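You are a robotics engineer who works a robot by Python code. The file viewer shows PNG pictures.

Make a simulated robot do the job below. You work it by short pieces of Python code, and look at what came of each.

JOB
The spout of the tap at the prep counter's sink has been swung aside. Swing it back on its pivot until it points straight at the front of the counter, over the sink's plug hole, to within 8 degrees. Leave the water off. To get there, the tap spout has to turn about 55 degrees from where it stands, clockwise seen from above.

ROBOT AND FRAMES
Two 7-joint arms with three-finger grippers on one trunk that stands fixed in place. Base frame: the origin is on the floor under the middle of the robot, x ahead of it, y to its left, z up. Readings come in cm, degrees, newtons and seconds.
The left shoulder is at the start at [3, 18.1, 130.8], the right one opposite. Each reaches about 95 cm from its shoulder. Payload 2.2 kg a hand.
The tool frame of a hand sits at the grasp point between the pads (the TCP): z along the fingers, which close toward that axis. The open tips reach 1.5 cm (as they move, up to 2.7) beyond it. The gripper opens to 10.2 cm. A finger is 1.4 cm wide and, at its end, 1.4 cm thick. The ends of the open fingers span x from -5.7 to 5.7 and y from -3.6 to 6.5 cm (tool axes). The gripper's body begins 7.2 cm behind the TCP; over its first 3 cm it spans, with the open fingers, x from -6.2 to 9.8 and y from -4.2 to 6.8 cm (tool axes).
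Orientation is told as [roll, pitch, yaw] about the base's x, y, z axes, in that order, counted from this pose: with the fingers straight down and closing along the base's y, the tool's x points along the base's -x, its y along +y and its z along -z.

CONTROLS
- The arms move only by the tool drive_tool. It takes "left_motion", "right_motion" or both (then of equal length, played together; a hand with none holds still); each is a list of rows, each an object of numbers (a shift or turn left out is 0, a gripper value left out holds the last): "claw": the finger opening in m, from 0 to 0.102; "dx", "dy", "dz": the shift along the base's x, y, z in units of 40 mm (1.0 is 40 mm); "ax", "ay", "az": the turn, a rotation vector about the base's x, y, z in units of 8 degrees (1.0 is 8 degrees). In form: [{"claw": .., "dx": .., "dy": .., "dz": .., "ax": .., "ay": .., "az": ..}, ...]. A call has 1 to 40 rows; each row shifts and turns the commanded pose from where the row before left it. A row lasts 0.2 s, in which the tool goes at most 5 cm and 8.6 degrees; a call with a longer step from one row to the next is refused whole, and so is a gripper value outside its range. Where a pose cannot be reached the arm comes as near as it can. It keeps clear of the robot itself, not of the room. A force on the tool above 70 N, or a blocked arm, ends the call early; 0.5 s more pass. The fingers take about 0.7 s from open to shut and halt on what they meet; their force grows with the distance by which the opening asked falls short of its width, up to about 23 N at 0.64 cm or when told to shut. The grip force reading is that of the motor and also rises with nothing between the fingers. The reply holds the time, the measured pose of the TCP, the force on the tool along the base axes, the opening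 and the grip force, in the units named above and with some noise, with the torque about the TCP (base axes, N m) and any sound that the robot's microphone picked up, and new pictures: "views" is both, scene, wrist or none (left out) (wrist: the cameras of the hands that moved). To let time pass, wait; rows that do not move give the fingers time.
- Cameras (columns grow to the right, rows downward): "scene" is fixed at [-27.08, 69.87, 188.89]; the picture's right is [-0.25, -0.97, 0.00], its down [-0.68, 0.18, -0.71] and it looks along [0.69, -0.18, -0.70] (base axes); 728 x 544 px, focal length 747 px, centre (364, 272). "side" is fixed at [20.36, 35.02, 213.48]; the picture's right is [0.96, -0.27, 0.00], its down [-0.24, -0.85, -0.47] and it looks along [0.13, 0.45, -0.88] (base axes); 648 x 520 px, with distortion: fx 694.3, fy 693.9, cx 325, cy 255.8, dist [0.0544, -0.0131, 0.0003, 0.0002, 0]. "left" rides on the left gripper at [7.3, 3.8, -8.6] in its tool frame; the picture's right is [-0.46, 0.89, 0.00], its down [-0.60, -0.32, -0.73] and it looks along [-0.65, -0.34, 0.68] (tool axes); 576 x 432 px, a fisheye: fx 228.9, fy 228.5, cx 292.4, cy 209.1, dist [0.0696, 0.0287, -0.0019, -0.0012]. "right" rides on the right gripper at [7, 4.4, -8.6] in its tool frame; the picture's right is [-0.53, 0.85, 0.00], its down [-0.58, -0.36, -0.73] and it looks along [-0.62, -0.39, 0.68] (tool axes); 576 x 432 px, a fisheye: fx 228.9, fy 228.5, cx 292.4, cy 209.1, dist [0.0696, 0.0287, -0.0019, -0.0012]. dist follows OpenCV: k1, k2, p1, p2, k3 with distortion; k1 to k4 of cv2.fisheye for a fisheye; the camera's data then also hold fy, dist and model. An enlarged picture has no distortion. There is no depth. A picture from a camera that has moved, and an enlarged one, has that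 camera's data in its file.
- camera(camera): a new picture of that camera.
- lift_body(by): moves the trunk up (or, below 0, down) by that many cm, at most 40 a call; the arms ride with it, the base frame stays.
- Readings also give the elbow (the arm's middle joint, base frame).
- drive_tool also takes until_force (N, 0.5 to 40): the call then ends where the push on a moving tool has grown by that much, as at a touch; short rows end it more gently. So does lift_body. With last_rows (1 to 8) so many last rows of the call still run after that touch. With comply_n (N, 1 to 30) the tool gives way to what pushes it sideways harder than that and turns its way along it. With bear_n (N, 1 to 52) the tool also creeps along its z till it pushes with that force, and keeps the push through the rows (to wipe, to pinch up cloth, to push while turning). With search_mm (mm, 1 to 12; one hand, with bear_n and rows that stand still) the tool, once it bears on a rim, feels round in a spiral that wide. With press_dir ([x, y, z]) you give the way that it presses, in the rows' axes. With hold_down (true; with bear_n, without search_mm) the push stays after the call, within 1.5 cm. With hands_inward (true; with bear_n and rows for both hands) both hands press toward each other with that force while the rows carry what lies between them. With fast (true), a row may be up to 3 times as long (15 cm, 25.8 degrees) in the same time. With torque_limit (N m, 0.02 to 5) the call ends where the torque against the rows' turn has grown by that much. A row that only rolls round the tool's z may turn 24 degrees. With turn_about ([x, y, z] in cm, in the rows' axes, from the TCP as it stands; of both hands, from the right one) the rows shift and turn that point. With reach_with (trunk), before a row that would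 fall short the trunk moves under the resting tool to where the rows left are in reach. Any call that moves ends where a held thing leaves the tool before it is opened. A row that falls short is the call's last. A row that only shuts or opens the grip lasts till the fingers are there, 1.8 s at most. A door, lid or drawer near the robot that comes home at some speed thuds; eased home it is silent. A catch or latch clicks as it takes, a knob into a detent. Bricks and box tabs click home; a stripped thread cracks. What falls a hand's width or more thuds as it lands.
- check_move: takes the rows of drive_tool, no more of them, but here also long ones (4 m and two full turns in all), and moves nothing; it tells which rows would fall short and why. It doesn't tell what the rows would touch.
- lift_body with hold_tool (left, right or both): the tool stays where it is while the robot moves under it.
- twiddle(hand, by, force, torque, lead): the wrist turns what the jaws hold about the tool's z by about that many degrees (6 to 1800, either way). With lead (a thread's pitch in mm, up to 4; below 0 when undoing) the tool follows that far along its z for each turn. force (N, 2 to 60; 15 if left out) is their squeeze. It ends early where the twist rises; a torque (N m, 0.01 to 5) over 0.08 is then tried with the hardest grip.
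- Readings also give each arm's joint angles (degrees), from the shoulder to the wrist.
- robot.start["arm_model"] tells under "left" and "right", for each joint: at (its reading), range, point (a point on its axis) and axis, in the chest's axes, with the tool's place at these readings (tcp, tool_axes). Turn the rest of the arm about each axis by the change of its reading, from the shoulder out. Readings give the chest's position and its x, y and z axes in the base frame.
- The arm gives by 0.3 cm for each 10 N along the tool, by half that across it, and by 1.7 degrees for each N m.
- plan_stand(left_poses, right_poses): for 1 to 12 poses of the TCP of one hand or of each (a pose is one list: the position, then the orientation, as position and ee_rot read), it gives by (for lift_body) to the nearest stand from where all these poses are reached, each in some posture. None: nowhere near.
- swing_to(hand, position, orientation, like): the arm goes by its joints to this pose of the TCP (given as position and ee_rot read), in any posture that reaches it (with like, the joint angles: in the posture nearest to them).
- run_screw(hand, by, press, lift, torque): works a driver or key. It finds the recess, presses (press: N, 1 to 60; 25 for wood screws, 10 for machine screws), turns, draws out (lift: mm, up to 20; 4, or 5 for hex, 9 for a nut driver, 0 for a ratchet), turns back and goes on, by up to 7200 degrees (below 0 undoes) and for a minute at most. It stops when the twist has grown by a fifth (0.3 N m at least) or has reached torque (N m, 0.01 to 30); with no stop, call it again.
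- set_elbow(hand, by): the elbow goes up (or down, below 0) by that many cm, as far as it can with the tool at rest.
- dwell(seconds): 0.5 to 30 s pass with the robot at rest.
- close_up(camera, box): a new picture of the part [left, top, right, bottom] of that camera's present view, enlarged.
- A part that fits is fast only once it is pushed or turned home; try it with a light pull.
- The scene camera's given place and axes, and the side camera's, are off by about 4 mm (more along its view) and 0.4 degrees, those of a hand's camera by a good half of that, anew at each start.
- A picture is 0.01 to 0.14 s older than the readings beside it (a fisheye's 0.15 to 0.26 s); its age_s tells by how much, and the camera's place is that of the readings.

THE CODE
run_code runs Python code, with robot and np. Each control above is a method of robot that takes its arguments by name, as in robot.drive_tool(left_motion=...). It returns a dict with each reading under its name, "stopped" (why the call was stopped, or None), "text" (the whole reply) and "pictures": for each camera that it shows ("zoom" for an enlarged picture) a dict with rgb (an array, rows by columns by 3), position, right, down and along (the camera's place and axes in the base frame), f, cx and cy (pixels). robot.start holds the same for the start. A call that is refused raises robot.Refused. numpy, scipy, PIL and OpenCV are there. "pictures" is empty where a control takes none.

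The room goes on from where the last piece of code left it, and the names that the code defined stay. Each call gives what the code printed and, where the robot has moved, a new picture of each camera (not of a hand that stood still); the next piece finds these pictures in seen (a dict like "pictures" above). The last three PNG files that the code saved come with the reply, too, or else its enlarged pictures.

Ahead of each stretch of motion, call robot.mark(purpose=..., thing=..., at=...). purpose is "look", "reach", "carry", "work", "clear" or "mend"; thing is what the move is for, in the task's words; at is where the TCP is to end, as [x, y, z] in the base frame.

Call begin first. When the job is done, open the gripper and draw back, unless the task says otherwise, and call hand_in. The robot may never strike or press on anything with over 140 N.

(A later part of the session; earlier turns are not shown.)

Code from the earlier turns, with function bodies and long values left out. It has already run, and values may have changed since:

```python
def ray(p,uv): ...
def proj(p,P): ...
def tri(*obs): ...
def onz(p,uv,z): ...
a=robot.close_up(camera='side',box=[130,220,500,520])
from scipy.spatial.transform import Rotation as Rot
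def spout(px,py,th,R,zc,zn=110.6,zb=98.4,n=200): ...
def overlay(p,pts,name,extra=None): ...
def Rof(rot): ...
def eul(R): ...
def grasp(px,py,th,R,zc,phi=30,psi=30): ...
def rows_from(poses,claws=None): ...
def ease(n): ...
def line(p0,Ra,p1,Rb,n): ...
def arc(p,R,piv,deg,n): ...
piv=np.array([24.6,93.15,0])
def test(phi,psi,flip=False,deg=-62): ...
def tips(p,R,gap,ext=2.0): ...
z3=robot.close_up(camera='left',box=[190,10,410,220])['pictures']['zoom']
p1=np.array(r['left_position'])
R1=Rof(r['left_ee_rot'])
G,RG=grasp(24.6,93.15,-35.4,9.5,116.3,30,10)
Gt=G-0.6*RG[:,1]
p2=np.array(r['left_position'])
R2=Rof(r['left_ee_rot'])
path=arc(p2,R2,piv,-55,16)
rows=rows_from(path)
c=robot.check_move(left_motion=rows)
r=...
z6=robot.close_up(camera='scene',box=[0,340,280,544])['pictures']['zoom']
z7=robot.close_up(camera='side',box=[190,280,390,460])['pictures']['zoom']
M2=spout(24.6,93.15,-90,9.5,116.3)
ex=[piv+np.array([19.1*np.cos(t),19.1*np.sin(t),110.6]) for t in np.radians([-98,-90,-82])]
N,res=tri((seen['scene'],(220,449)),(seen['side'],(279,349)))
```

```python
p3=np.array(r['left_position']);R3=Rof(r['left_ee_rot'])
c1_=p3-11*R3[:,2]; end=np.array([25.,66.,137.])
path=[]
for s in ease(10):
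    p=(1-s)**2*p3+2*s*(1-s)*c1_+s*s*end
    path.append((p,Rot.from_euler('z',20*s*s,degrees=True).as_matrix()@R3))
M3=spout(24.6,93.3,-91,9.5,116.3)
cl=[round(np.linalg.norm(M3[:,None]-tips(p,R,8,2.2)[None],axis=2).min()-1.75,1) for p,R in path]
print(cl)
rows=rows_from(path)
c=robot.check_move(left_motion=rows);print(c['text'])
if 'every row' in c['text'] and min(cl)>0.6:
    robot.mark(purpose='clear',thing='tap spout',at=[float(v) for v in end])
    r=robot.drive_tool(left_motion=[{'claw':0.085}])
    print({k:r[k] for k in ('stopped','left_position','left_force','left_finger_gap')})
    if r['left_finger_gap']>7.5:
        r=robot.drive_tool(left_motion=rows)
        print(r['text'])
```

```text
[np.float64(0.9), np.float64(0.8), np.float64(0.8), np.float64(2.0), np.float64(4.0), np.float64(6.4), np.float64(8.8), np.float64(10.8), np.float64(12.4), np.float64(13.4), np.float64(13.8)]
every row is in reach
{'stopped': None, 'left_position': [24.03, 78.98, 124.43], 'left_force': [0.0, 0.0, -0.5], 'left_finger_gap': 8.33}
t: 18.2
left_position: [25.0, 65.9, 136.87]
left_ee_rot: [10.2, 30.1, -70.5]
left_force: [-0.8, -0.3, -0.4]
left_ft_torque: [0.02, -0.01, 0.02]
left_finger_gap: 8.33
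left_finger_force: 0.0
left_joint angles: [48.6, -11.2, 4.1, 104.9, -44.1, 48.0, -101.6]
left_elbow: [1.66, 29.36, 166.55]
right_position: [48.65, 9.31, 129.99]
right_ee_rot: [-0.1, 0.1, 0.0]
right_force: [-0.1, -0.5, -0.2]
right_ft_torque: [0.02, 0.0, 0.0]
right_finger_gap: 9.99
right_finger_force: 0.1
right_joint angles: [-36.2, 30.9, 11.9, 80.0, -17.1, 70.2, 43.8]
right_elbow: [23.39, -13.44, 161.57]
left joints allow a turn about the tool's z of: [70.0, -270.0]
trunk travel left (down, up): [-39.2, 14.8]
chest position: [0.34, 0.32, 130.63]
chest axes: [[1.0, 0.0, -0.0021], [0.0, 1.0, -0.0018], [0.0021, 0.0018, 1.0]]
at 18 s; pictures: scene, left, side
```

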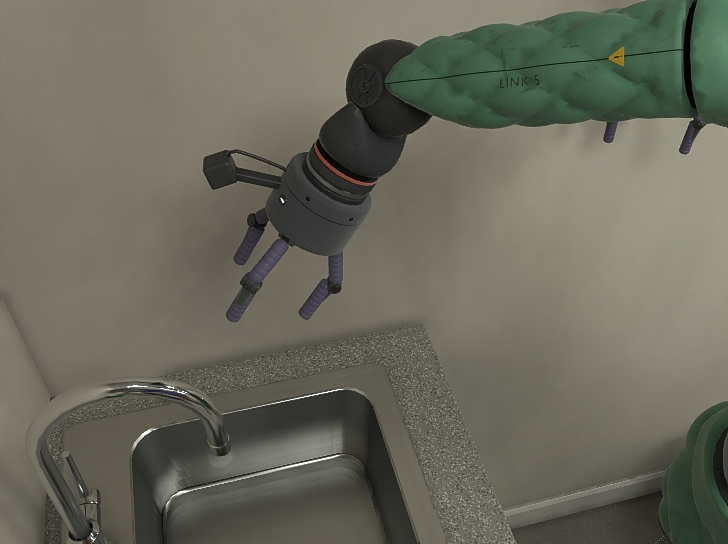

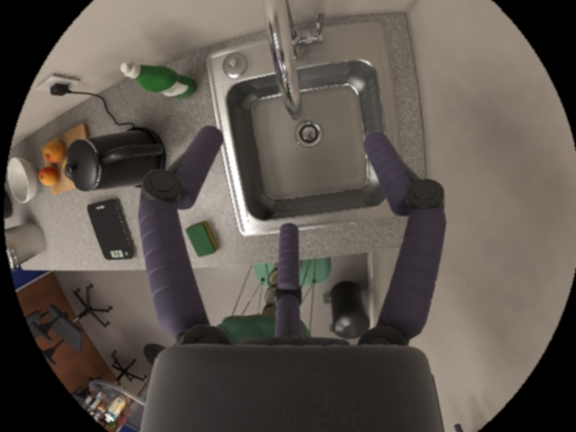

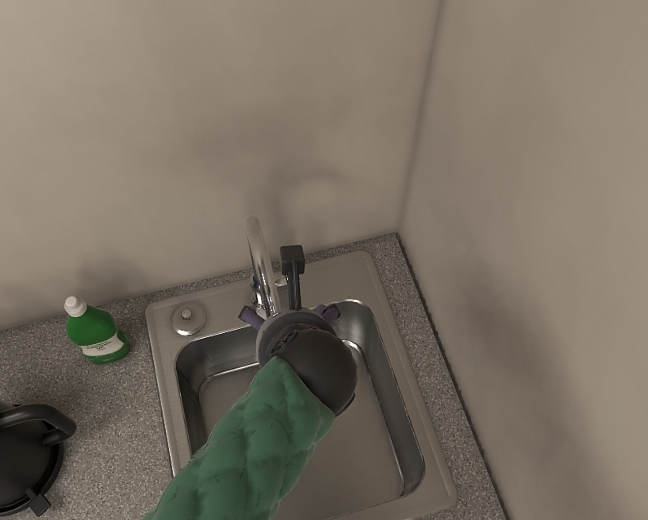

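```python
z8=robot.close_up(camera='scene',box=[0,290,240,544])['pictures']['zoom']
z9=robot.close_up(camera='left',box=[215,0,385,170])['pictures']['zoom']
overlay(z8,M2,'o8.png',extra=ex);overlay(z9,M2,'o9.png',extra=ex)
```

```text
at 18 s; pictures: o8.png, o9.png
```

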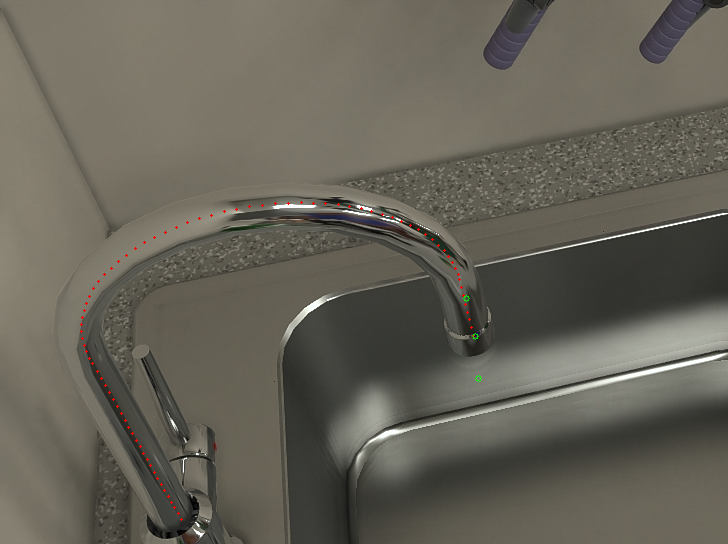

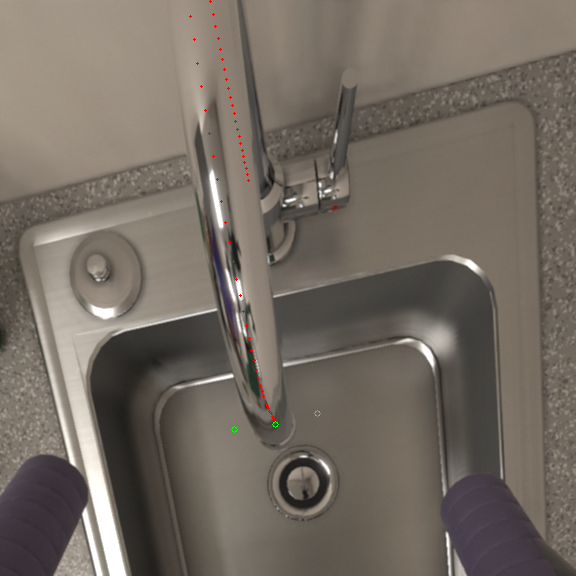

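Request:
hand_in()

```text
Handed in.
```

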